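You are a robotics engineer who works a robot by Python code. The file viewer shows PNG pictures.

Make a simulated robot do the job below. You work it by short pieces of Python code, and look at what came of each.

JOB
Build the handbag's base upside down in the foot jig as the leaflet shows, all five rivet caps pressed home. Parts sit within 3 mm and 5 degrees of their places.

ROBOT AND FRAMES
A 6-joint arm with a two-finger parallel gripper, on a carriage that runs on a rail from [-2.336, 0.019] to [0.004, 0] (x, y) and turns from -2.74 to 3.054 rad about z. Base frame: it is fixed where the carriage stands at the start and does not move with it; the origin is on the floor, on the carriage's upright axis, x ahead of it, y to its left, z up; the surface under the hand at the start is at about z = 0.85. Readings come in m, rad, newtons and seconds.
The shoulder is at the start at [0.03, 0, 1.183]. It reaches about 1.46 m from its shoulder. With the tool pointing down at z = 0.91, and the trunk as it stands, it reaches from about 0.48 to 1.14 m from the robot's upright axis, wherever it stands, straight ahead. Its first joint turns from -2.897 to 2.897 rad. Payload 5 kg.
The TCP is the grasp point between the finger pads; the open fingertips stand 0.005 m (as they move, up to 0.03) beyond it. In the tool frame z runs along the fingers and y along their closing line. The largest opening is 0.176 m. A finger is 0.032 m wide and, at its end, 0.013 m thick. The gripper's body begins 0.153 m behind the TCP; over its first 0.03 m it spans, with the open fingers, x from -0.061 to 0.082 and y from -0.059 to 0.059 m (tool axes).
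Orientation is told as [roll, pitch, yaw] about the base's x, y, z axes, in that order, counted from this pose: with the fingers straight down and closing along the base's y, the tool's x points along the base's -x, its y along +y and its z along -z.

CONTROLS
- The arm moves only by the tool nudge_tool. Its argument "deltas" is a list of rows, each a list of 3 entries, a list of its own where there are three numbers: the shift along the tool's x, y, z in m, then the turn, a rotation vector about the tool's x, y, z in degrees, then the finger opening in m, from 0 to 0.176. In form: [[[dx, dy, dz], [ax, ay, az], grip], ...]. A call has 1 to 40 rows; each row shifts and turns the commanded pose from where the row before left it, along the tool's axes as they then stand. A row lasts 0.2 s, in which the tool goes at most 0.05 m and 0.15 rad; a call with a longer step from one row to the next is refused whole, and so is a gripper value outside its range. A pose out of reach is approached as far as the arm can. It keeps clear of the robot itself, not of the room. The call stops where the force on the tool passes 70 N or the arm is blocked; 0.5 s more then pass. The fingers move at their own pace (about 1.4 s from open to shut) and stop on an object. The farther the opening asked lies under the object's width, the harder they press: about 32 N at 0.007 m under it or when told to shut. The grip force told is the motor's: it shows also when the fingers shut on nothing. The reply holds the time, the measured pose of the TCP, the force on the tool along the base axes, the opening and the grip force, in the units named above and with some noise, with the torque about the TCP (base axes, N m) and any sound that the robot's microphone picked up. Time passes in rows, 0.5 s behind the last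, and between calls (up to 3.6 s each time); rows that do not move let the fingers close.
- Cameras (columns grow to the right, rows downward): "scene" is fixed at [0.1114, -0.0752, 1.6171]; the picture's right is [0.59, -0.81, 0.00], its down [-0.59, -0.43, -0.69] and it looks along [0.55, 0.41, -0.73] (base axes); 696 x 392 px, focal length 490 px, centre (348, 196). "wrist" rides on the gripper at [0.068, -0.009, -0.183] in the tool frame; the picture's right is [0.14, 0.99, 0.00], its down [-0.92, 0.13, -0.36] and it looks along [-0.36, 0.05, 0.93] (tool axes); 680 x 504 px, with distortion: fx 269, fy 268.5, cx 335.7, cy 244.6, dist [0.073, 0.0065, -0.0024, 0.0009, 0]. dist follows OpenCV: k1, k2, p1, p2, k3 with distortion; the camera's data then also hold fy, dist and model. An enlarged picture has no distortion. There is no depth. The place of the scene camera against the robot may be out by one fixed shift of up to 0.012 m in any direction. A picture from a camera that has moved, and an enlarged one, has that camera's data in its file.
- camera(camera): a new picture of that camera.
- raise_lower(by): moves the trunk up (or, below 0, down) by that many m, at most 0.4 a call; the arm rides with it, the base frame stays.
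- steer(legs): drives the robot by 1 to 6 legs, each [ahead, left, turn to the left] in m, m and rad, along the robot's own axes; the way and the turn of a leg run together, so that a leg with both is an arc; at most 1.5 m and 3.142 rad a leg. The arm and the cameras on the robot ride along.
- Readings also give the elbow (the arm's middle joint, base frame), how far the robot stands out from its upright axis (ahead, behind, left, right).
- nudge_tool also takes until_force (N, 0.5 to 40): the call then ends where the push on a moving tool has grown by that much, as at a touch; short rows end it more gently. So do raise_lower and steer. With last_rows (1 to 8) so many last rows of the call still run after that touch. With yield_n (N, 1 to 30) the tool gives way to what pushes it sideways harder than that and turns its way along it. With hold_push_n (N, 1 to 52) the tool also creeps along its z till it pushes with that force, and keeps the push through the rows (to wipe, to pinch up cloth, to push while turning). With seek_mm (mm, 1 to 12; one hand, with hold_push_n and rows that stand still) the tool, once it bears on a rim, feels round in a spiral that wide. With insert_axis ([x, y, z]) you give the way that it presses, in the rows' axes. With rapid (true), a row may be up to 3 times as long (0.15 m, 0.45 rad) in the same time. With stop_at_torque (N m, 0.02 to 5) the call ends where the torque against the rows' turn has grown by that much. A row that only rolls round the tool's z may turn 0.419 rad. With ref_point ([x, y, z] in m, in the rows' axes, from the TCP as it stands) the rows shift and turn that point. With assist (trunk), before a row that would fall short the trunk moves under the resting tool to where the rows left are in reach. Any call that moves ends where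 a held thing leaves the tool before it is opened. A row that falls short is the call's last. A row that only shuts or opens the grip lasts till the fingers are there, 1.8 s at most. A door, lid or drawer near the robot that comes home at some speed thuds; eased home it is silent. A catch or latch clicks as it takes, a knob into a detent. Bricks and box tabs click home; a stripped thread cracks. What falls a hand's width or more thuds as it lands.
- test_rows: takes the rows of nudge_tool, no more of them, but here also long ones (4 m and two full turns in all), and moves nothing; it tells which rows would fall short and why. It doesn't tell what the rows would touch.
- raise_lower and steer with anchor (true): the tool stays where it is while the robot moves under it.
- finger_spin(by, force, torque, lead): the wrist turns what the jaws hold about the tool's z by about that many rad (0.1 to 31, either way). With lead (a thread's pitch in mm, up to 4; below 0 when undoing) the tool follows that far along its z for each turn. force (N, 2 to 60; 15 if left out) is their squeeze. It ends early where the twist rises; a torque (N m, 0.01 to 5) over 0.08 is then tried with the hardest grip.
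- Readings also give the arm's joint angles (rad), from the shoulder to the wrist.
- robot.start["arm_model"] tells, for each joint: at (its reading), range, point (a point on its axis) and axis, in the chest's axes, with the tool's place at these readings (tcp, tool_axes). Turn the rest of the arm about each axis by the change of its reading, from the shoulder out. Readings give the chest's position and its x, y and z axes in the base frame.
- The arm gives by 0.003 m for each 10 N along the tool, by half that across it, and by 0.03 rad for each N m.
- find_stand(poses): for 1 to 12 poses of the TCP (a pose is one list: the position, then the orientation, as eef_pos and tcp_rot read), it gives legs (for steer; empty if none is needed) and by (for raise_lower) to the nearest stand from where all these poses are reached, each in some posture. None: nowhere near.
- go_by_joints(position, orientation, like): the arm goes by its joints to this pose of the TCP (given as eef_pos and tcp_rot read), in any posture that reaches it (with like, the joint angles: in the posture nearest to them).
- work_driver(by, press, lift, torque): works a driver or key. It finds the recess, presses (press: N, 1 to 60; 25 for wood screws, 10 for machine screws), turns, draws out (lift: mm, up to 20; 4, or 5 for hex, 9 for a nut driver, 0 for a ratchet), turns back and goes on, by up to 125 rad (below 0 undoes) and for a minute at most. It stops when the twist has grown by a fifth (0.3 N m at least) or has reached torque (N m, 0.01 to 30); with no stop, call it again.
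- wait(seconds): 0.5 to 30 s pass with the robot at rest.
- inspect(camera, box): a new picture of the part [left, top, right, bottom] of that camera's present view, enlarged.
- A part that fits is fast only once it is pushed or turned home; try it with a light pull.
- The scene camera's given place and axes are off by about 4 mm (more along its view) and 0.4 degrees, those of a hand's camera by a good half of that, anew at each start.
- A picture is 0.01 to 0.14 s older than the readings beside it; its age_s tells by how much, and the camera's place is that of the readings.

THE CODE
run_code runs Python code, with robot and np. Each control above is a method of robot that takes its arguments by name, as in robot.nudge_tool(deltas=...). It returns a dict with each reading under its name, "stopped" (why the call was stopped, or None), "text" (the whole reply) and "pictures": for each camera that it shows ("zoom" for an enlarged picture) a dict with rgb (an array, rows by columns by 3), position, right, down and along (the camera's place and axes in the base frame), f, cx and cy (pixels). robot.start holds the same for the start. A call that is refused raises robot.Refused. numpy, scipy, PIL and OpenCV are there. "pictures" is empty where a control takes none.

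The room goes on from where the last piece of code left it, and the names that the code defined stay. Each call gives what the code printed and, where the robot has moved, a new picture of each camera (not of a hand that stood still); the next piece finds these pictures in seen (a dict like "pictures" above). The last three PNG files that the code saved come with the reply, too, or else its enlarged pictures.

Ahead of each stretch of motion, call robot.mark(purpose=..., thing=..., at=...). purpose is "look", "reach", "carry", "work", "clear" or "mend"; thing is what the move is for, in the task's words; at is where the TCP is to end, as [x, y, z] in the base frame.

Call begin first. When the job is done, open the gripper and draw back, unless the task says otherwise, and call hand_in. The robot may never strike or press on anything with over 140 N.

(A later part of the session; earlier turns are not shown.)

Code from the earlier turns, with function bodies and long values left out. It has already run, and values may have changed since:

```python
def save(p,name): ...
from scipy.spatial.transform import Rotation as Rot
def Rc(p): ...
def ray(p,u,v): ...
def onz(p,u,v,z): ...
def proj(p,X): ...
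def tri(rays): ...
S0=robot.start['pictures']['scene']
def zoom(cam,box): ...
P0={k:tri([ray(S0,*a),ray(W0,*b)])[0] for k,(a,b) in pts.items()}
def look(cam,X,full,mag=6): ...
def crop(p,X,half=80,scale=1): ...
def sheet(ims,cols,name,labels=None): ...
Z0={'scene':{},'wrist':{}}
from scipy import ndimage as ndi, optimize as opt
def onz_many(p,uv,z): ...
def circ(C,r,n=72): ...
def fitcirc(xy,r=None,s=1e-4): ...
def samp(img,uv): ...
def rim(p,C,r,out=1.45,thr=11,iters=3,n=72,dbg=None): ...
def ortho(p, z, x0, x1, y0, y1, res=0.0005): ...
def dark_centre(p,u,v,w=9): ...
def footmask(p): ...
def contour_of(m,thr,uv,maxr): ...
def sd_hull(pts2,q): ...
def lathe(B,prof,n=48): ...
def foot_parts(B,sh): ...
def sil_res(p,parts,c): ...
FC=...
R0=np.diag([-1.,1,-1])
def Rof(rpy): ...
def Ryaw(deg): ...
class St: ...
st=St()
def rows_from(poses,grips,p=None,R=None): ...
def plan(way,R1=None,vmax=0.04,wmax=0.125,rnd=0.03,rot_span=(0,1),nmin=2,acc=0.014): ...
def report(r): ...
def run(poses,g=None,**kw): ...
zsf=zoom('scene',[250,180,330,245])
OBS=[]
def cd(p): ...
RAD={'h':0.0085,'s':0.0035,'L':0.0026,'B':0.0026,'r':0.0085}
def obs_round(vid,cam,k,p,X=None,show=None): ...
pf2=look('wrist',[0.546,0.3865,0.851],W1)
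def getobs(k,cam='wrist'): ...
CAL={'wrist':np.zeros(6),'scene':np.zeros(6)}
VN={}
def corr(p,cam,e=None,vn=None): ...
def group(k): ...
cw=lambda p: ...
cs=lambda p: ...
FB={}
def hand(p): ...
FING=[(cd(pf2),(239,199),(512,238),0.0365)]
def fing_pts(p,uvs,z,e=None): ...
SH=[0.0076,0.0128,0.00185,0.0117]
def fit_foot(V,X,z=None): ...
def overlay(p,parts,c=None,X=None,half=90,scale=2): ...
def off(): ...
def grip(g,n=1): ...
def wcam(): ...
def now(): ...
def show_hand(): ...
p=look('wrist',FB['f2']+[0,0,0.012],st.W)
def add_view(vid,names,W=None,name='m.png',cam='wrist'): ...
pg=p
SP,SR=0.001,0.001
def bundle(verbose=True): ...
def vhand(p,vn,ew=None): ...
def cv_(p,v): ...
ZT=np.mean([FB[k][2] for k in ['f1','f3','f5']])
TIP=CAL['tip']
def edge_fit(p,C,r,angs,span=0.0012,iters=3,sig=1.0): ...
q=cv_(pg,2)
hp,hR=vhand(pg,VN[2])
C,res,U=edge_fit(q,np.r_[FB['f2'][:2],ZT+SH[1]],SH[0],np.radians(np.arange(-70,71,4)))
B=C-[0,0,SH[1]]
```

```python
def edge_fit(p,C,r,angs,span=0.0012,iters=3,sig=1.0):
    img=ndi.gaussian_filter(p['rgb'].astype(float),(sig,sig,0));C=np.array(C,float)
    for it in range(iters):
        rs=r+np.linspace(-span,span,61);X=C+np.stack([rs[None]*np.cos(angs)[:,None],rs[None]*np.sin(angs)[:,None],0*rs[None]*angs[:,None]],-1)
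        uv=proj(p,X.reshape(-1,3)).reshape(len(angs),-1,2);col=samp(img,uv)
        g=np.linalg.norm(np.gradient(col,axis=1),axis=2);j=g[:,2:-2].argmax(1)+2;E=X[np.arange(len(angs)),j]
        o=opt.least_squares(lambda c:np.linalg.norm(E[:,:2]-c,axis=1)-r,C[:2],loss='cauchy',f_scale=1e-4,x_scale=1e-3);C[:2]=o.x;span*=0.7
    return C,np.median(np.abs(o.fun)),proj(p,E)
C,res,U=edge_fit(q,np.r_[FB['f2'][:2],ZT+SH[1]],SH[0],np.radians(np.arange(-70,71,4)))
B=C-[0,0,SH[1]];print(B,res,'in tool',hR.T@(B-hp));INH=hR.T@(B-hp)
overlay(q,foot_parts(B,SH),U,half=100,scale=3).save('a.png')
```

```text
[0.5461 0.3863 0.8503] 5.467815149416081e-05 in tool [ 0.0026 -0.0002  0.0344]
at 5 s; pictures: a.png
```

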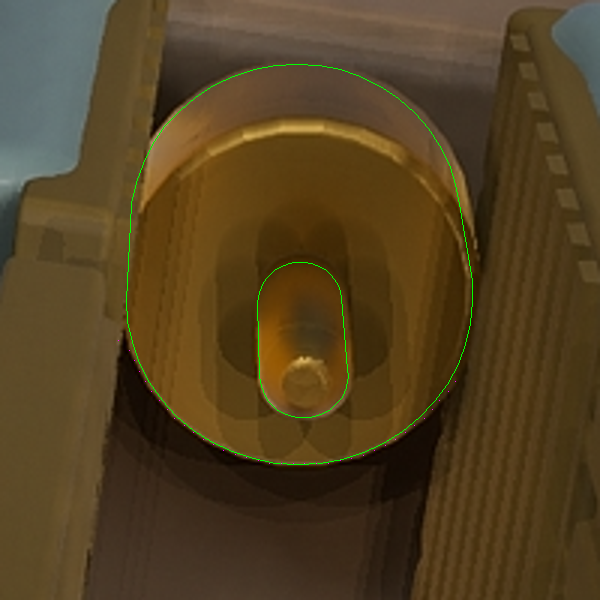

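```python
NV=[2]
def locate(names=None,sheetname=None,keep=True,quiet=True):
    "true camera pose of this stand from the marks; sets st.vn, st.hp, st.hR"
    W=wcam();NV[0]+=1;vid=NV[0];st.vid=vid;vn=np.zeros(6);got=[];ims=[];lab=[]
    names=list(MARKS) if names is None else names
    def solve():
        def res(v):
            o=[v[:3]/SR,v[3:]/SP]
            for k,p,uv in got: o.append((proj(corr(p,'wrist',None,v),P0[k])-uv)/(0.4 if k in FIRM else 3))
            return np.concatenate(o)
        o=opt.least_squares(res,vn,x_scale=1e-3,loss='soft_l1',f_scale=2);return o.x,o.fun[6:]
    pend=[]
    for k in names:
        q=corr(W,'wrist');u,v=proj(q,P0[k]);cz=(P0[k]-q['position'])@q['along']
        if cz<0.05 or not(15<u<665 and 15<v<352+0.10*u): continue
        pend.append((k,look('wrist',P0[k],q)))
    pend.sort(key=lambda a:-RAD[a[0][0]])
    for rnd in range(2):
        rest=[]
        for k,p in pend:
            pc=corr(p,'wrist',None,vn);r_=RAD[k[0]]
            try: C,r,res,U=rim(pc,P0[k],r_,out=1.45 if r_>0.005 else 2.2)
            except Exception as e: rest.append((k,p));continue
            ok=res<0.05e-3 and abs(r/r_-1)<0.07 and len(U)>50 and np.linalg.norm(C-P0[k])<0.005
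            if ok:
                got.append((k,cd(p),proj(pc,C)));ims.append(overlay(pc,[circ(C,r)],U,half=75,scale=1));lab.append(k);vn,rr=solve()
            else: rest.append((k,p))
        pend=rest
    if got: vn,rr=solve()
    else: rr=np.zeros(1)
    VN[vid]=vn;st.vn=vn;st.hp,st.hR=vhand(W,vn)
    if keep and len(got)>=2:
        for k,p,uv in got: OBS.append((vid,'wrist',p,k,uv))
    print('   view',vid,[g[0] for g in got],'res',np.abs(rr).max().round(2),'hand',st.hp,Rot.from_matrix(st.hR@R0).as_euler('xyz'),'cmd-true mm',(st.p-st.hp)*1e3,'given-true',(hand(W)[0]-st.hp)*1e3)
    if ims and sheetname: sheet(ims,6,sheetname,lab)
    return len(got)
def wl(X):
    "corrected enlargement round X from the present stand"
    return corr(look('wrist',X,corr(st.W,'wrist',None,st.vn)),'wrist',None,st.vn)
def held_foot(name=None):
    global INH
    B=st.hp+st.hR@INH;q=wl(B+[0,0,0.012]);a0=np.arctan2(-st.hR[1,0],-st.hR[0,0])
    C,res,U=edge_fit(q,B+[0,0,SH[1]],SH[0],a0+np.radians(np.arange(-65,66,4)));B=C-[0,0,SH[1]]
    new=st.hR.T@(B-st.hp);print('   foot',B,'res',round(res*1e3,3),'in tool',new,'was',INH);INH=new
    return B,q,U
for k in ['L0','L1','L2']:
    o_,d_=[ray(cv_(p,0),*uv) for v,c,p,n,uv in OBS if n==k][0];P0[k]=o_+d_*(0.8741-o_[2])/d_[2]
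MARKS=['h0','h1','h2','h3','h4','B0','B1','B2','B3','B4','L0','L1','L2','r1','r2','r3'];FIRM={'h0','h1','h2','h3','h4','B0','B1','B2','r1','r2','r3'}
OFF=np.array([0.001,0.0005,0.])
h='h2';tg=P0[h]+[0,0,0.005]-Ryaw(0)@INH
robot.mark(purpose='carry',thing='foot',at=[float(x) for x in tg-[0,0,0.01]])
r=run(plan([np.r_[st.p[:2],0.925],np.r_[tg[:2]+OFF[:2],0.925],tg+OFF],rnd=0.02))
locate(sheetname='m.png');B,q,U=held_foot();print('to pocket mm',(P0[h]-B)*1e3)
overlay(q,foot_parts(B,SH)+[circ(P0[h],0.0083)],U,half=110,scale=3).save('a.png')
```

```text
t 6.6 pos [0.6181 0.4784 0.9107] rot [-0.003, -0.001, 0.0] cmd [0.6169 0.4798 0.9117] F [-1.6, -0.1, 0.0] T [0.04, -0.02, -0.01] gap 0.0162 gf 18.6 stop None
   view 3 ['h0', 'h1', 'h3', 'h4', 'B0', 'B1', 'B2', 'L0'] res 1.63 hand [0.6163 0.4772 0.9116] [-0.0046  0.0014  0.0009] cmd-true mm [0.6713 2.5542 0.1062] given-true [ 0.7991  0.8794 -0.5239]
   foot [0.6136 0.4769 0.8771] res 0.04 in tool [ 0.0026 -0.0001  0.0344] was [ 0.0026 -0.0002  0.0344]
to pocket mm [-0.3042  2.1255 -4.8989]
at 7 s; pictures: scene, wrist, m.png, a.png
```

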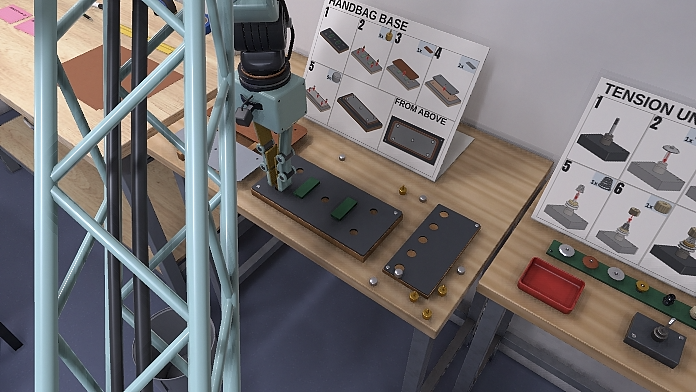

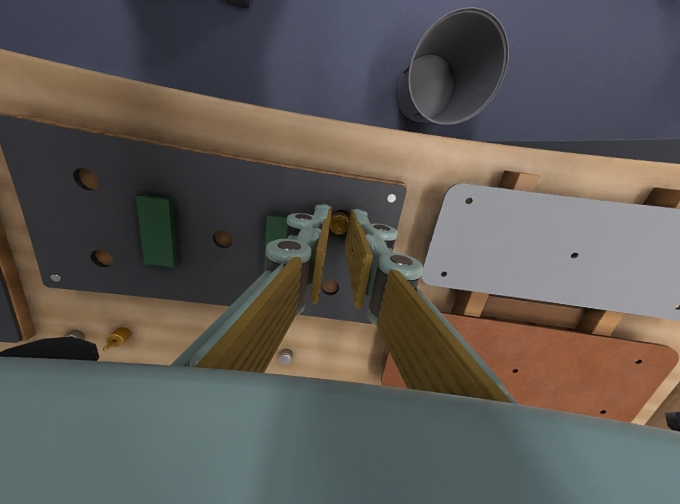

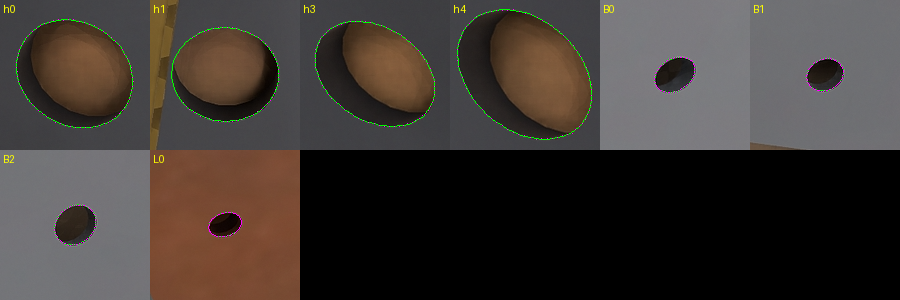

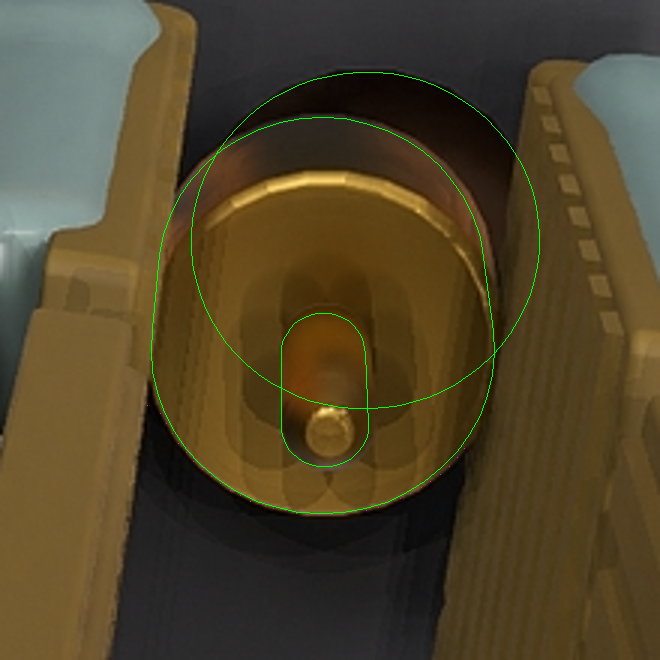

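```python
d=P0[h]-B+[0,0,0.0015]
r=run(plan([st.p+d]))
locate();B,q,U=held_foot();e=P0[h]-B;print('to pocket mm',e*1e3)
if np.linalg.norm(e[:2])<0.0007:
    d=e+[0,0,-0.0058];p0=st.p.copy()
    r=run([(p0+np.r_[d[:2],d[2]*0.25],st.R),(p0+np.r_[d[:2],d[2]*0.65],st.R),(p0+d,st.R)],until_force=4)
    locate();B,q,U=held_foot();print('to pocket mm',(P0[h]-B)*1e3)
overlay(q,foot_parts(B,SH)+[circ(P0[h],0.0083)],U,half=110,scale=3).save('a.png')
```

```text
t 7.4 pos [0.6192 0.4809 0.9075] rot [-0.004, 0.001, 0.0] cmd [0.6166 0.4819 0.9083] F [0.1, 0.3, -0.3] T [0.01, 0.03, 0.01] gap 0.0162 gf 18.2 stop None
   view 4 ['h0', 'h3', 'h4', 'B0', 'B1', 'B2', 'L0'] res 1.09 hand [0.6168 0.4807 0.9082] [-0.004   0.0022  0.0007] cmd-true mm [-0.1818  1.1469  0.0351] given-true [0.1854 0.0954 0.481 ]
   foot [0.6141 0.4805 0.8738] res 0.042 in tool [ 0.0026 -0.0001  0.0344] was [ 0.0026 -0.0001  0.0344]
to pocket mm [-0.8302 -1.4362 -1.5732]
at 7 s; pictures: scene, wrist, a.png
```

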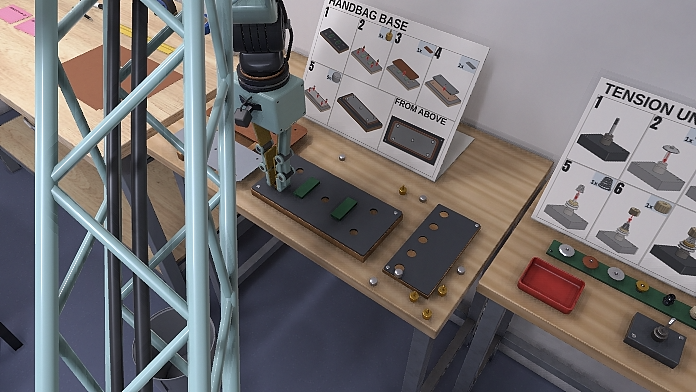

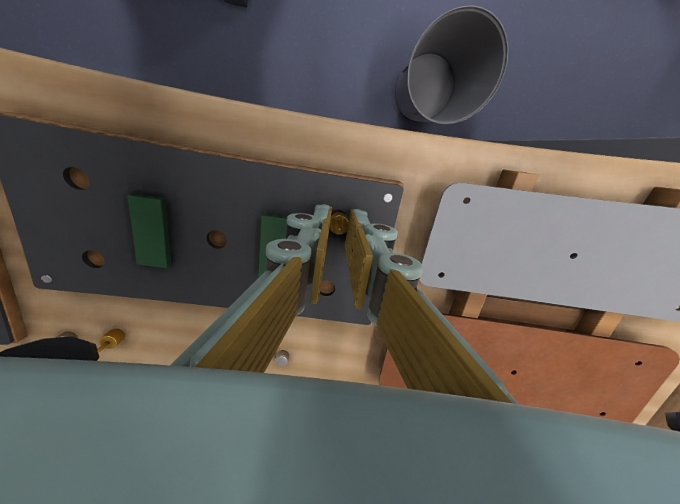

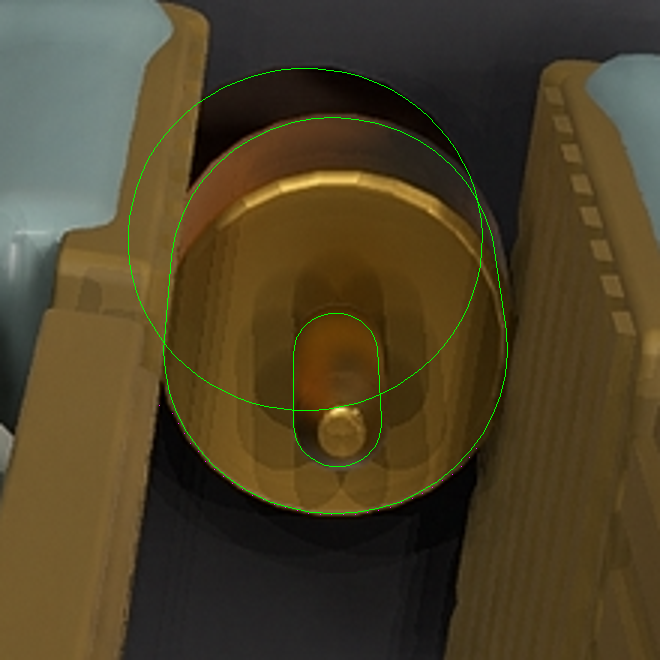

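```python
r=robot.wait(seconds=0.5);report(r)
locate();B,q,U=held_foot();e=P0[h]-B;print('to pocket mm',e*1e3)
save(q,'a.png')
```

```text
t 7.9 pos [0.619  0.4808 0.9076] rot [-0.003, 0.001, 0.0] cmd [0.6166 0.4819 0.9083] F [0.7, -0.6, -0.4] T [0.0, 0.01, 0.01] gap 0.0162 gf 18.2 stop None
    ['mean force: [-0.24, -0.16, -0.56]']
   view 5 ['h0', 'h3', 'h4', 'B0', 'B1', 'B2', 'L0'] res 1.16 hand [0.617  0.4805 0.9081] [-0.0023  0.0014  0.0008] cmd-true mm [-0.3454  1.3587  0.1612] given-true [-0.1454  0.1978  0.7637]
   foot [0.6143 0.4803 0.8737] res 0.038 in tool [ 0.0026 -0.0001  0.0344] was [ 0.0026 -0.0001  0.0344]
to pocket mm [-1.012  -1.2651 -1.4445]
at 8 s; pictures: scene, wrist, a.png
```

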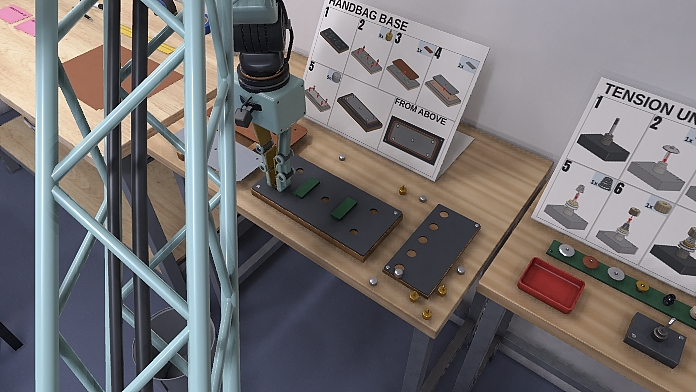

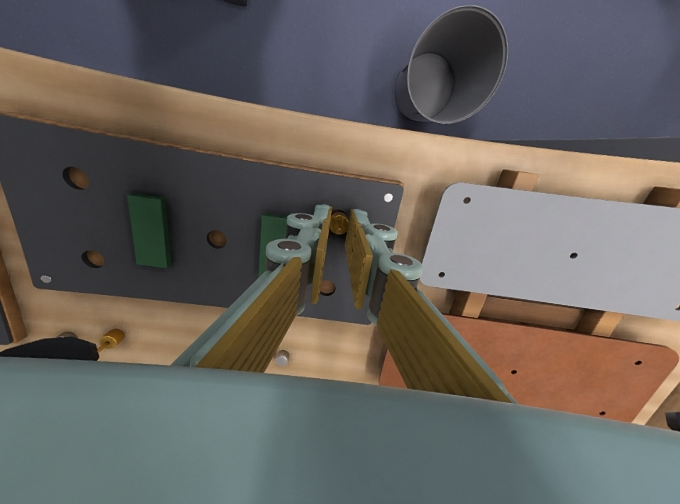

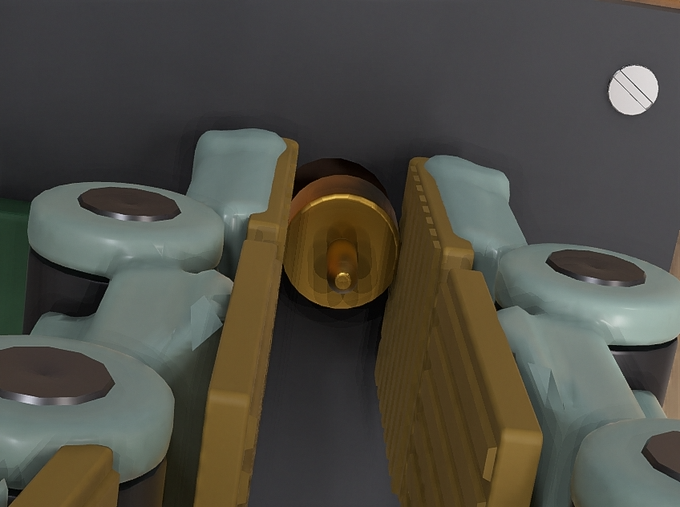

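```python
p0=st.p.copy();d=e+[0,0,-0.0058]
r=run([(p0+np.r_[d[:2],-0.0003],st.R),(p0+np.r_[d[:2],-0.0008],st.R),(p0+np.r_[d[:2],-0.002],st.R),(p0+np.r_[d[:2],-0.0045],st.R),(p0+d,st.R)],until_force=4)
locate();B,q,U=held_foot();print('to pocket mm',(P0[h]-B)*1e3)
overlay(q,foot_parts(B,SH)+[circ(P0[h],0.0083)],U,half=110,scale=3).save('a.png')
```

```text
t 9.4 pos [0.6159 0.4808 0.9057] rot [-0.003, 0.001, 0.0] cmd [0.6156 0.4806 0.901 ] F [0.1, -1.0, 0.0] T [-0.03, 0.0, -0.02] gap 0.0162 gf 18.5 stop stopped in row 5: the force on the tool changed by as much as was asked; the commanded pose now lies on the row's line, as far along as the tool got
    ["stopped in row 5: the force on the tool changed by as much as was asked; the commanded pose now lies on the row's line, as far along as the tool got"]
   view 6 ['h0', 'h3', 'h4', 'B0', 'B1', 'B2', 'L0'] res 1.15 hand [0.615  0.4803 0.9065] [-0.0024  0.0012  0.0005] cmd-true mm [ 0.8798  0.4613 -0.8246] given-true [-0.636  -0.0105 -0.606 ]
   foot [0.6123 0.4801 0.8721] res 0.042 in tool [ 0.0026 -0.0001  0.0344] was [ 0.0026 -0.0001  0.0344]
to pocket mm [ 0.9537 -1.0596  0.1279]
at 9 s; pictures: scene, wrist, a.png
```

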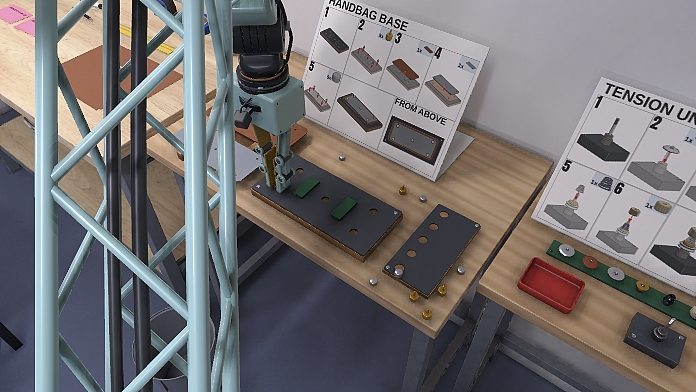

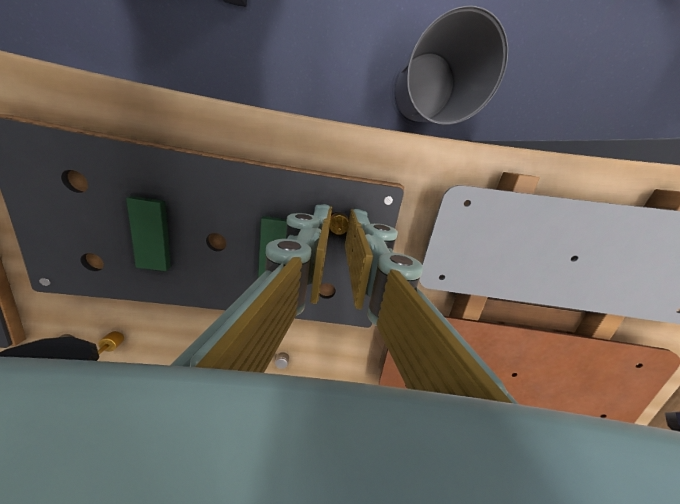

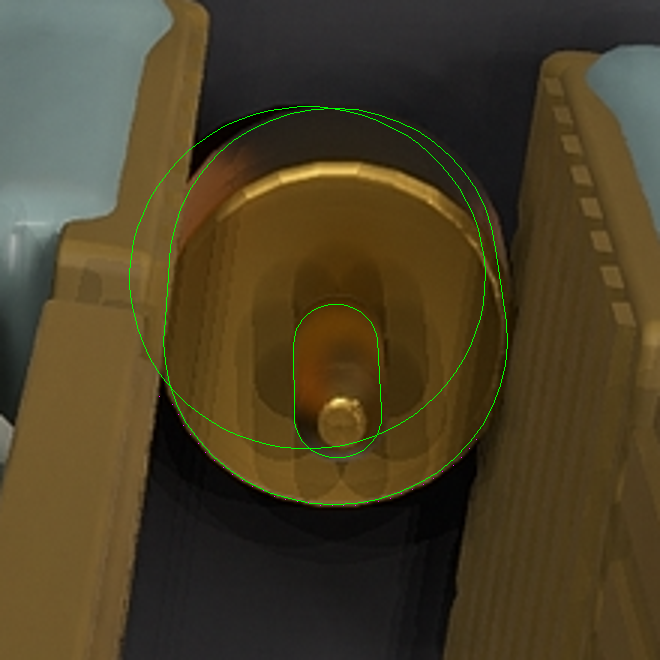

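```python
st.p=np.r_[p0[:2]+d[:2],st.hp[2]]
e=P0[h]-B;p0=st.p.copy();e[2]=0
r=run([(p0+e*0.6,st.R),(p0+e,st.R)]+[(p0+e,st.R)]*4,hold_push_n=4)
locate();B,q,U=held_foot();print('to pocket mm',(P0[h]-B)*1e3)
overlay(q,foot_parts(B,SH)+[circ(P0[h],0.0083)],U,half=110,scale=3).save('a.png')
```

```text
t 10.8 pos [0.6158 0.4805 0.9023] rot [-0.003, -0.001, 0.0] cmd [0.6166 0.4796 0.9065] F [-0.8, -0.8, 4.7] T [0.03, 0.01, 0.03] gap 0.0162 gf 18.6 stop None
    ['mean force: [0.0, -0.48, 0.46]']
   view 7 ['h0', 'h3', 'h4', 'B0', 'B1', 'B2', 'L0'] res 1.17 hand [0.6158 0.4795 0.9024] [-0.0024  0.0019  0.0008] cmd-true mm [0.7815 0.0373 4.1468] given-true [0.2048 0.3629 1.1325]
   foot [0.6131 0.4793 0.8679] res 0.041 in tool [ 0.0026 -0.0001  0.0344] was [ 0.0026 -0.0001  0.0344]
to pocket mm [ 0.1825 -0.2525  4.273 ]
at 11 s; pictures: scene, wrist, a.png
```

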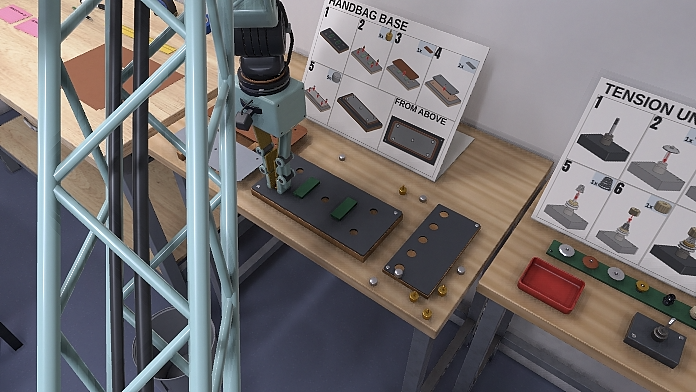

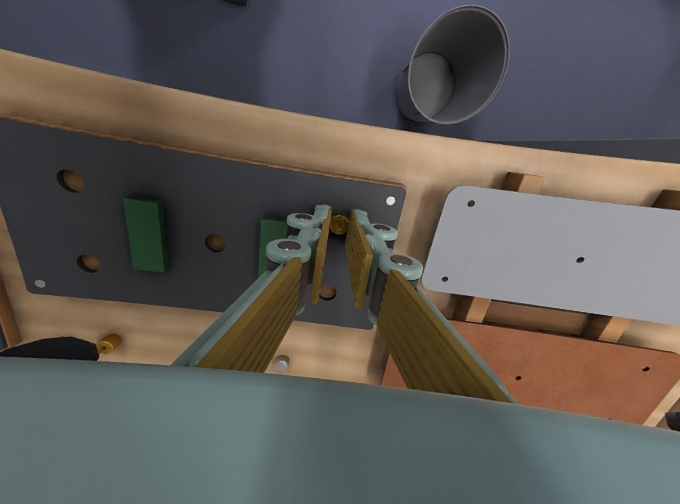

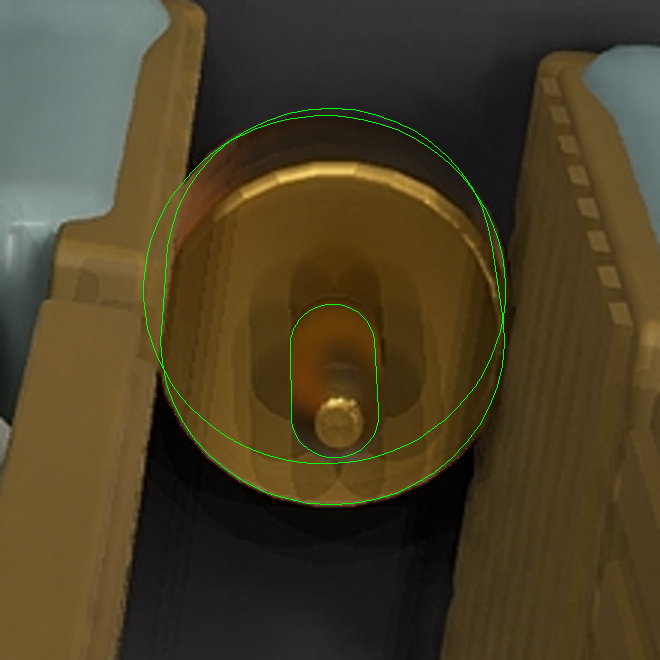

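```python
def sync(dz=0.0):
    st.p=np.r_[st.p[:2],st.hp[2]-dz]
def slow_tail(ps,n=2): return ps+[ps[-1]]*n
def release_and_reach(tg,R1,g_open,thing,zc=0.945,g_rel=0.026,extra=[]):
    robot.mark(purpose='clear',thing=st.thing,at=[float(x) for x in np.r_[st.p[:2],zc]])
    run([(st.p,st.R)],g_rel)
    robot.mark(purpose='reach',thing=thing,at=[float(x) for x in tg]);st.thing=thing
    c=tg+OFF
    ps=plan([np.r_[st.p[:2],zc]]+extra+[np.r_[c[:2],zc],c],R1,rnd=0.025,rot_span=(0.12,0.8))
    return run(slow_tail(ps,1),[g_rel]*3+[g_open]*(len(ps)-2))
OFF=np.array([0.0002,0.0006,0.0]);st.thing='foot';sync(0.0012)
GZ=ZT+0.0062+TIP
tg=np.r_[FB['f1'][:2],GZ]
r=release_and_reach(tg,Ryaw(0),0.028,'foot')
locate(sheetname='m.png')
INH=st.hR.T@(FB['f1']-st.hp);B,q,U=held_foot()
overlay(q,foot_parts(B,SH),U,half=110,scale=3).save('a.png')
```

```text
t 12.1 pos [0.6158 0.4804 0.9023] rot [-0.003, 0.001, 0.0] cmd [0.6166 0.4796 0.9012] F [0.3, 0.3, 1.1] T [0.0, 0.02, -0.02] gap 0.0259 gf 0.1 stop None
    ['mean force: [-0.06, 0.09, 0.48]']
t 15.0 pos [0.7755 0.2709 0.8838] rot [-0.003, 0.001, 0.002] cmd [0.7773 0.2698 0.8847] F [-0.3, 0.5, -0.5] T [-0.06, -0.04, 0.04] gap 0.0279 gf 0.0 stop None
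   view 8 ['r2', 'r3', 'h0', 'h3'] res 1.36 hand [0.7734 0.2698 0.8849] [-0.0006  0.0029  0.0019] cmd-true mm [ 3.8573  0.0557 -0.2515] given-true [ 0.9874  0.4904 -0.8165]
   foot [0.7771 0.269  0.8501] res 0.222 in tool [-0.0038 -0.0007  0.0348] was [-0.0038 -0.0005  0.0348]
at 15 s; pictures: scene, wrist, m.png, a.png
```

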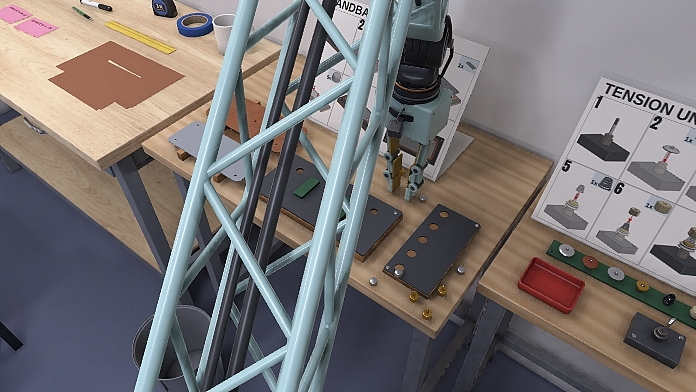

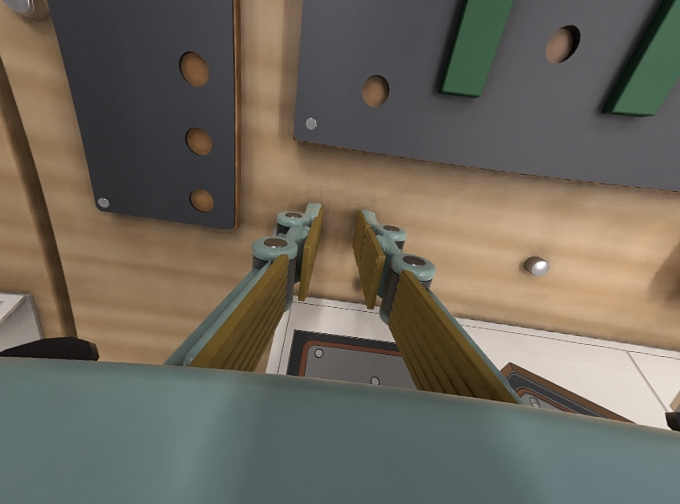

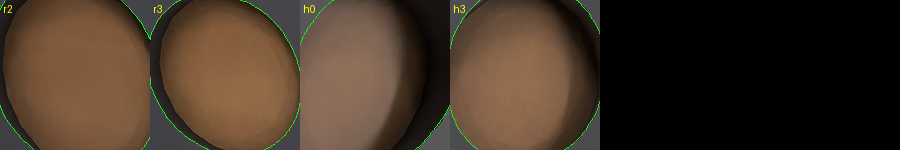

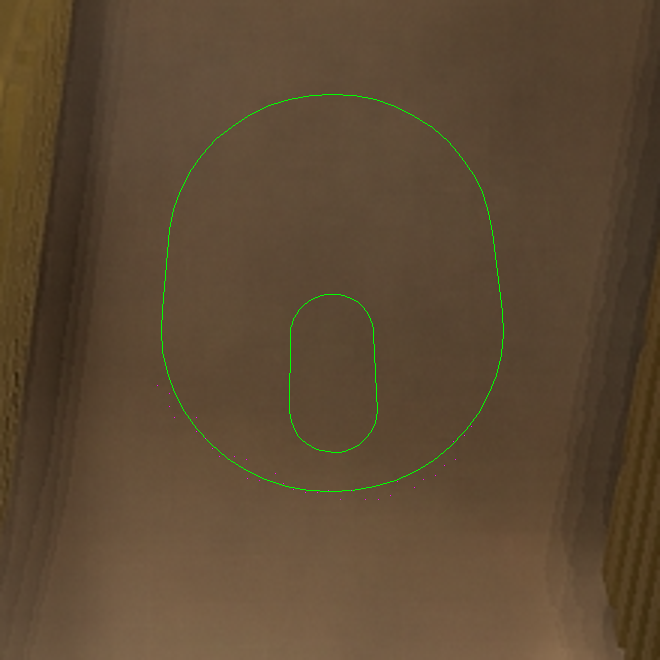

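```python
print(st.log[-1][2]['text'])
save(zoom('scene',[360,150,460,225]),'a.png');save(zoom('wrist',[220,170,460,350]),'b.png');save(zoom('scene',[230,140,400,260]),'c.png')
```

```text
clock: 15.0
eef_pos: [0.7755, 0.2709, 0.8838]
tcp_rot: [-0.003, 0.001, 0.002]
wrist_force: [-0.3, 0.5, -0.5]
ft_torque: [-0.06, -0.04, 0.04]
finger_gap: 0.0279
grasp_force: 0.0
joint angles: [-0.349, 0.822, 0.0, 1.761, -0.002, 0.56, 0.347]
elbow: [0.5034, 0.1708, 1.5939]
joints allow a turn about the tool's z of: [2.618, -3.316]
trunk travel left (down, up): [-0.15, 0.2]
robot x, y, heading: [-0.0031, 0.0002, -0.005]
stands out: [0.845, 2.567, 0.376, 0.247]
chest position: [-0.0004, 0.0008, 1.1829]
chest axes: [[1.0, 0.0, 0.0], [0.0, 1.0, -0.0002], [0.0, 0.0002, 1.0]]
at 15 s; pictures: a.png, b.png, c.png
```

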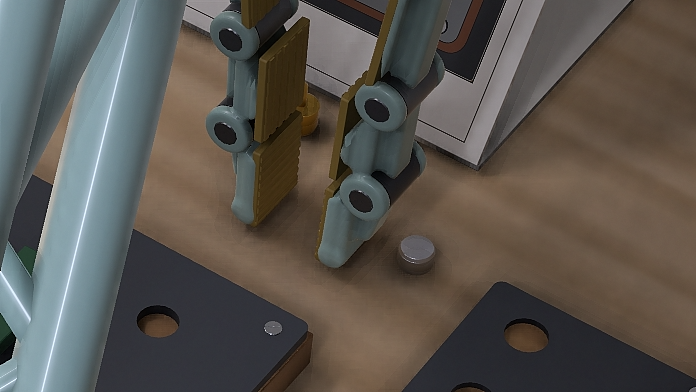

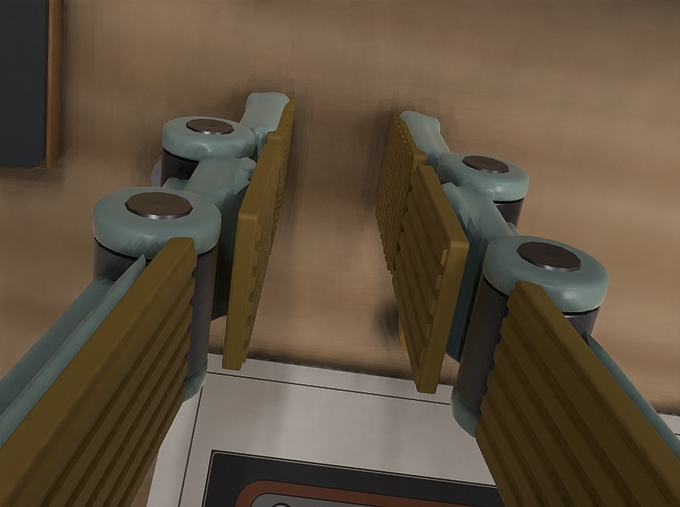

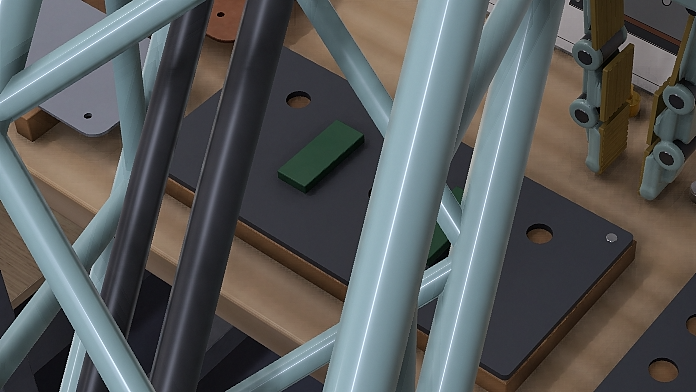

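```python
S=robot.camera(camera='scene')['pictures']['scene']
za=cs(zoom('scene',[360,150,460,225]));print(onz(za,302,117,ZT+0.006))
Xn=onz(za,302,117,ZT+0.006)
zb=cs(look('scene',Xn,cs(S)));zc_=wl(Xn)
sheet([crop(zb,Xn,90,3)[0],crop(zc_,Xn,90,3)[0]],2,'a.png')
print(proj(zb,Xn),proj(zc_,Xn))
zb2=corr(zoom('wrist',[220,170,460,350]),'wrist',None,st.vn)
print('leaflet edge',onz(zb2,260,359,ZT),onz(zb2,400,378,ZT),onz(zb2,660,412,ZT), onz(za,476,168,ZT), onz(za,185,22,ZT))
ZZ=bundle()
```

```text
[0.8243 0.3032 0.8563]
[349.2461 195.3425] [342.0423 252.3327]
leaflet edge [0.8479 0.2548 0.8503] [0.8488 0.3021 0.8503] [0.8499 0.3924 0.8503] [0.8475 0.2301 0.8503] [0.8507 0.3813 0.8503]
wrist [ 2.7849 -0.7827  0.0122 -2.5421 -0.4215 -0.091 ] sd [1.1695 1.2338 2.3998 0.3754 1.0247 2.2203]
scene [-3.5903  1.5112  5.7614 -0.2785 -3.0823  1.8418] tip 0.028173300845519597
{'board': 0.8737, 'jig': 0.872, 'leath': 0.8739, 'rack': 0.862}
rms px 0.06756888877103528 max 0.22915948495626948 (0, 'h3')
  view 1 vis [0.5438 0.3864 0.9254] vis-given mm [-0.8026  0.3756 -0.2402] mrad [-0.1866 -0.5383  0.0259]
  view 0 vis [0.5901 0.4541 1.116 ] vis-given mm [ 0.2932 -0.2492  0.3552] mrad [0.638  0.144  0.6995]
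  view 2 vis [0.5489 0.3864 0.8846] vis-given mm [ 0.7866 -0.0751 -0.0574] mrad [-0.0043 -0.1612 -0.1689]
  view 3 vis [0.6164 0.4775 0.9116] vis-given mm [-0.6541 -0.5731  0.6121] mrad [-1.5642  2.4367  1.472 ]
  view 4 vis [0.6169 0.4811 0.9083] vis-given mm [-0.0933  0.2175 -0.3999] mrad [-0.9522  0.1298 -0.7205]
  view 5 vis [0.6171 0.4808 0.9082] vis-given mm [ 0.2333  0.1066 -0.6832] mrad [-0.2196 -0.0821 -0.6122]
  view 6 vis [0.6151 0.4806 0.9066] vis-given mm [0.7093 0.2962 0.6864] mrad [ 1.2506 -0.9644  1.422 ]
  view 7 vis [0.6159 0.4798 0.9024] vis-given mm [-0.1248 -0.0562 -1.0651] mrad [ 0.1783 -0.5206 -1.4179]
  view 8 vis [0.7739 0.2703 0.8849] vis-given mm [-0.5348 -0.0038  0.7329] mrad [ 1.0347  0.2754 -0.3092]
B0 [0.6185 0.6788 0.8737]; B1 [0.6516 0.5789 0.8737]; B2 [0.5839 0.5795 0.8737]; B3 [0.6533 0.7781 0.8737]; B4 [0.5855 0.7786 0.8737]; L0 [0.7482 0.6779 0.8739]; L1 [0.7812 0.5777 0.8739]; L2 [0.7135 0.5784 0.8739]; h0 [0.6462 0.3794 0.872 ]; h1 [0.6812 0.4786 0.872 ]; h2 [0.6135 0.4794 0.872 ]; h3 [0.679  0.2794 0.872 ]; h4 [0.6113 0.2801 0.872 ]; r1 [0.6419 0.1651 0.862 ]; r2 [0.6837 0.1647 0.862 ]; r3 [0.7256 0.1643 0.862 ]; scr [0.5899 0.5176 0.8727];
at 15 s; pictures: a.png
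```

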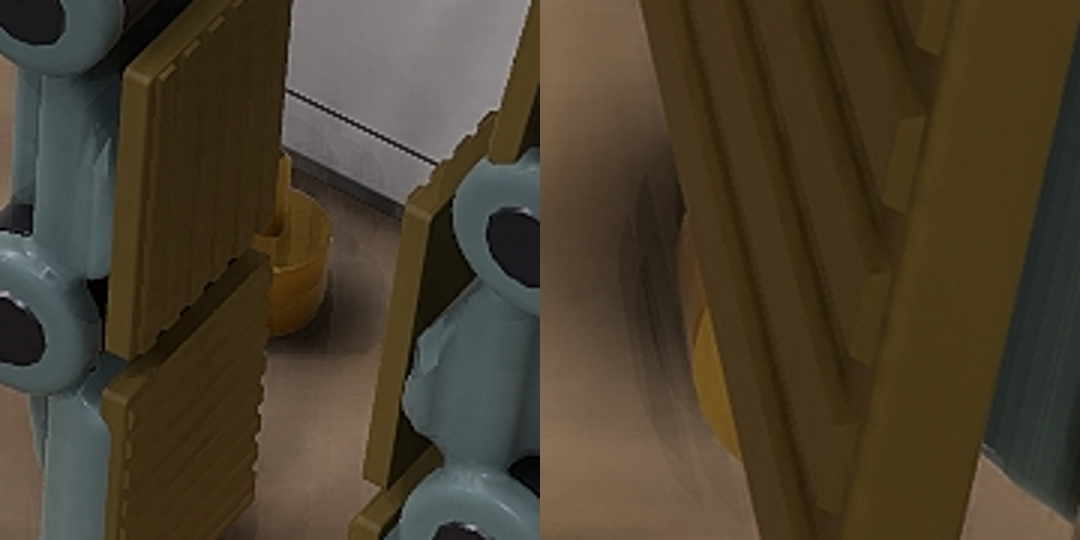

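```python
o_,d_=ray(cs(S0),490,47);print('leaflet top corner',o_+d_*(0.228-o_[1])/d_[1])
sv=st.p.copy();st.p=np.array([0.6166,0.4796,0.9012]);c=tg+OFF
for a,b in plan([np.r_[st.p[:2],0.945],np.r_[c[:2],0.945],c],Ryaw(0),rnd=0.025,rot_span=(0.12,0.8)): print(a)
st.p=sv
```

```text
leaflet top corner [0.9962 0.228  1.1141]
[0.6166 0.4796 0.9091]
[0.6171 0.479  0.9299]
[0.6335 0.4575 0.945 ]
[0.6563 0.4278 0.945 ]
[0.679  0.3981 0.945 ]
[0.7018 0.3684 0.945 ]
[0.7245 0.3387 0.945 ]
[0.7472 0.309  0.945 ]
[0.7698 0.2796 0.9427]
[0.7773 0.2698 0.9135]
[0.7773 0.2698 0.8925]
[0.7773 0.2698 0.8847]
at 15 s; pictures: none, as the robot has not moved
```

```python
def mj(t): t=np.clip(t,0,1);return t**3*(10-15*t+6*t*t)
def arc(c,R1=None,zc=None,vpk=0.2,tail=1,lead=0.6,over=0.5):
    "rise to zc, travel with a minimum-jerk profile, come down to c"
    c=np.array(c,float);p0=st.p.copy();R1=st.R if R1 is None else R1
    zc=max(p0[2],c[2]) if zc is None else max(zc,p0[2],c[2])
    rv=Rot.from_matrix(st.R.T@R1).as_rotvec();d=np.linalg.norm(c[:2]-p0[:2])
    Tx=max(1.875*d/vpk,1.875*np.linalg.norm(rv)/0.7,min(1.2,0.5+d*12))
    Tz=lambda h:0 if h<1e-4 else max(0.5+h*6,1.875*h/0.2)
    T1,T2=Tz(zc-p0[2]),Tz(zc-c[2]);ta=T1*lead;tb=ta+Tx;t2=max(tb-T2*over,T1);T=max(tb,t2+T2)
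    n=int(np.ceil(T/0.2));ts=np.arange(1,n+1)*T/n;out=[]
    for t in ts:
        s=mj((t-ta)/Tx);z=p0[2]+(zc-p0[2])*(mj(t/T1) if T1 else 1)+(c[2]-zc)*(mj((t-t2)/T2) if T2 else 1)
        out.append((np.r_[p0[:2]+(c[:2]-p0[:2])*s,z],st.R@Rot.from_rotvec(rv*s).as_matrix()))
    return out+[out[-1]]*tail
def line(c,R1=None,T=None,tail=0,lat_first=0.6):
    "short straight move; the sideways part is done early"
    c=np.array(c,float);p0=st.p.copy();R1=st.R if R1 is None else R1;rv=Rot.from_matrix(st.R.T@R1).as_rotvec()
    T=0.5+np.linalg.norm(c-p0)*12 if T is None else T;n=max(2,int(round(T/0.2)));out=[]
    for t in np.arange(1,n+1)/n:
        s=mj(t/lat_first);out.append((np.r_[p0[:2]+(c[:2]-p0[:2])*s,p0[2]+(c[2]-p0[2])*mj(t)],st.R@Rot.from_rotvec(rv*s).as_matrix()))
    return out+[out[-1]]*tail
ZT=0.8501;TIP=CAL['tip'];GZ=ZT+0.0062+TIP;HZ=GZ+0.028
FB['f1']=np.array([0.8243,0.3032,ZT])
tg=np.r_[FB['f1'][:2]+[-0.003,0],HZ]
robot.mark(purpose='mend',thing='foot',at=[float(x) for x in np.r_[tg[:2],GZ]])
ps=arc(tg+OFF,lead=0.8);print(np.array([a for a,b in ps]))
r=run(ps,0.028)
MARKS+=['r4'];P0['r4']=P0['r3']*2-P0['r2']
locate()
def see_foot(k,name='a.png'):
    q=wl(FB[k]+[0,0,0.01]);dirn=FB[k]-q['position'];a0=np.arctan2(dirn[1],dirn[0])
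    C=FB[k]+[0,0,SH[1]]
    C,res,U=edge_fit(q,C,SH[0],a0+np.radians(np.arange(-80,81,4)),span=0.002,iters=4);B=C-[0,0,SH[1]]
    print('   foot',k,B,'moved mm',(B-FB[k])*1e3,'res',round(res*1e3,3),'in tool',st.hR.T@(B-st.hp))
    overlay(q,foot_parts(B,SH),U,half=110,scale=2).save(name);return B,res
B,res=see_foot('f1')
```

```text
[[0.7773 0.2698 0.8886]
 [0.7773 0.2698 0.9021]
 [0.7773 0.2698 0.9118]
 [0.7795 0.2716 0.9125]
 [0.7879 0.278  0.9125]
 [0.8006 0.2877 0.9125]
 [0.8128 0.2972 0.9125]
 [0.8201 0.3027 0.9125]
 [0.8215 0.3038 0.9125]
 [0.8215 0.3038 0.9125]]
t 17.1 pos [0.8215 0.3038 0.9109] rot [-0.004, 0.003, 0.003] cmd [0.8215 0.3038 0.9125] F [-0.6, -0.8, -0.6] T [0.02, 0.03, 0.02] gap 0.0279 gf 0.1 stop None
   view 9 ['r3', 'r4', 'h1'] res 0.22 hand [0.8196 0.3028 0.9116] [-0.0032  0.0032  0.0013] cmd-true mm [1.9419 0.9699 0.9216] given-true [ 0.8655  0.5607 -0.8726]
   foot f1 [0.8242 0.3028 0.8501] moved mm [-0.0828 -0.4197  0.    ] res 0.182 in tool [-0.0049  0.0001  0.0614]
at 17 s; pictures: scene, wrist, a.png
```

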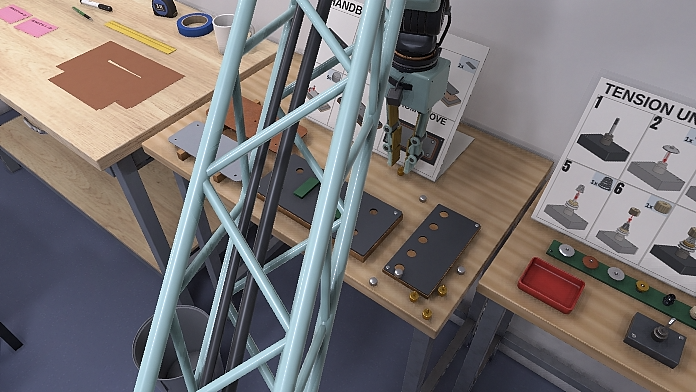

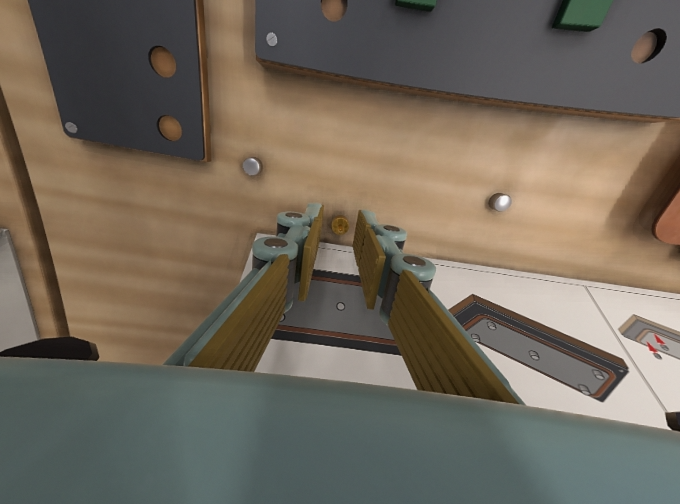

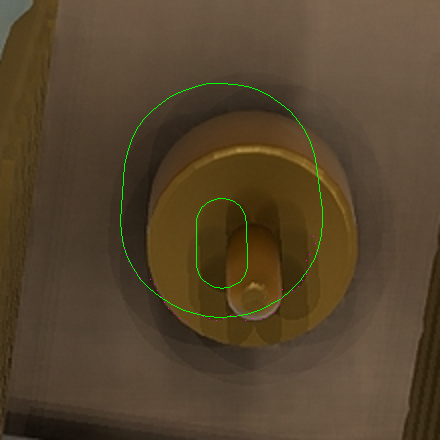

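```python
def coarse(p,C,r,angs,rng=0.005,step=0.0002):
    img=ndi.gaussian_filter(p['rgb'].astype(float),(1.2,1.2,0));g=np.arange(-rng,rng+1e-9,step);D=np.stack(np.meshgrid(g,g,indexing='ij'),-1).reshape(-1,2)
    u=np.c_[np.cos(angs),np.sin(angs)]
    def col(rr):
        X=np.concatenate([C[:2]+D[:,None]+rr*u[None],np.full((len(D),len(angs),1),C[2])],-1);return samp(img,proj(p,X.reshape(-1,3)).reshape(len(D),len(angs),2))
    s=np.sqrt(np.linalg.norm(col(r+0.00025)-col(r-0.00025),axis=2)).mean(1);return np.r_[C[:2]+D[s.argmax()],C[2]]
def see_foot(k,name='a.png'):
    q=wl(FB[k]+[0,0,0.01]);dirn=FB[k]-q['position'];a0=np.arctan2(dirn[1],dirn[0])
    C=coarse(q,FB[k]+[0,0,SH[1]],SH[0],np.radians(np.arange(0,360,6)))
    C,res,U=edge_fit(q,C,SH[0],a0+np.radians(np.arange(-80,81,4)),span=0.0008);B=C-[0,0,SH[1]]
    print('   foot',k,B,'moved mm',(B-FB[k])*1e3,'res',round(res*1e3,3),'in tool',st.hR.T@(B-st.hp))
    overlay(q,foot_parts(B,SH),U,half=110,scale=2).save(name);return B,res
def take_foot(k,xoff=0.0):
    global INH
    B,res=see_foot(k)
    assert res<0.00012
    FB[k]=B;t=np.r_[(B-st.R@np.array([xoff,0,0]))[:2],GZ]
    cmd=t+OFF+0.4*((st.p-st.hp)-OFF)
    r=run(line(cmd),until_force=8)
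    assert not r['stopped']
    locate();rel=st.hR.T@(B-st.hp);print('   foot in tool',rel)
    assert abs(rel[2]-0.0344)<0.0011 and abs(rel[1])<0.003
    r=grip(0.009);locate();INH=st.hR.T@(B-st.hp);INH[1]=0;B,q,U=held_foot()
    overlay(q,foot_parts(B,SH),U,half=110,scale=2).save('b.png')
take_foot('f1',-0.004)
```

```text
foot f1 [0.8262 0.3054 0.8501] moved mm [1.8908 2.1695 0.    ] res 0.074 in tool [-0.0068  0.0027  0.0614]
t 18.9 pos [0.8243 0.3064 0.885 ] rot [-0.001, 0.001, 0.001] cmd [0.8231 0.3061 0.8848] F [0.5, -0.2, -0.1] T [0.0, 0.0, 0.02] gap 0.0279 gf 0.2 stop None
   view 10 ['r3', 'r4'] res 0.59 hand [0.8215 0.3068 0.8852] [-0.0042  0.0013  0.0016] cmd-true mm [ 1.6144 -0.6816 -0.3999] given-true [ 0.5978 -0.0694  0.3434]
   foot in tool [-0.0048 -0.0013  0.0351]
t 19.6 pos [0.8245 0.3065 0.8849] rot [-0.001, 0.001, 0.001] cmd [0.8231 0.3061 0.8848] F [-0.3, 0.3, 1.2] T [-0.01, 0.0, 0.0] gap 0.0154 gf 27.3 stop None
    ['mean force: [-0.08, 0.07, 0.72]']
   view 11 ['r3', 'r4'] res 0.49 hand [0.8216 0.3068 0.8852] [-0.0038  0.001   0.0018] cmd-true mm [ 1.4802 -0.7303 -0.4066] given-true [ 0.6089 -0.0218  0.2574]
   foot [0.8265 0.3066 0.8501] res 0.054 in tool [-0.0049 -0.0001  0.0351] was [-0.0046  0.      0.0351]
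at 20 s; pictures: scene, wrist, a.png, b.png
```

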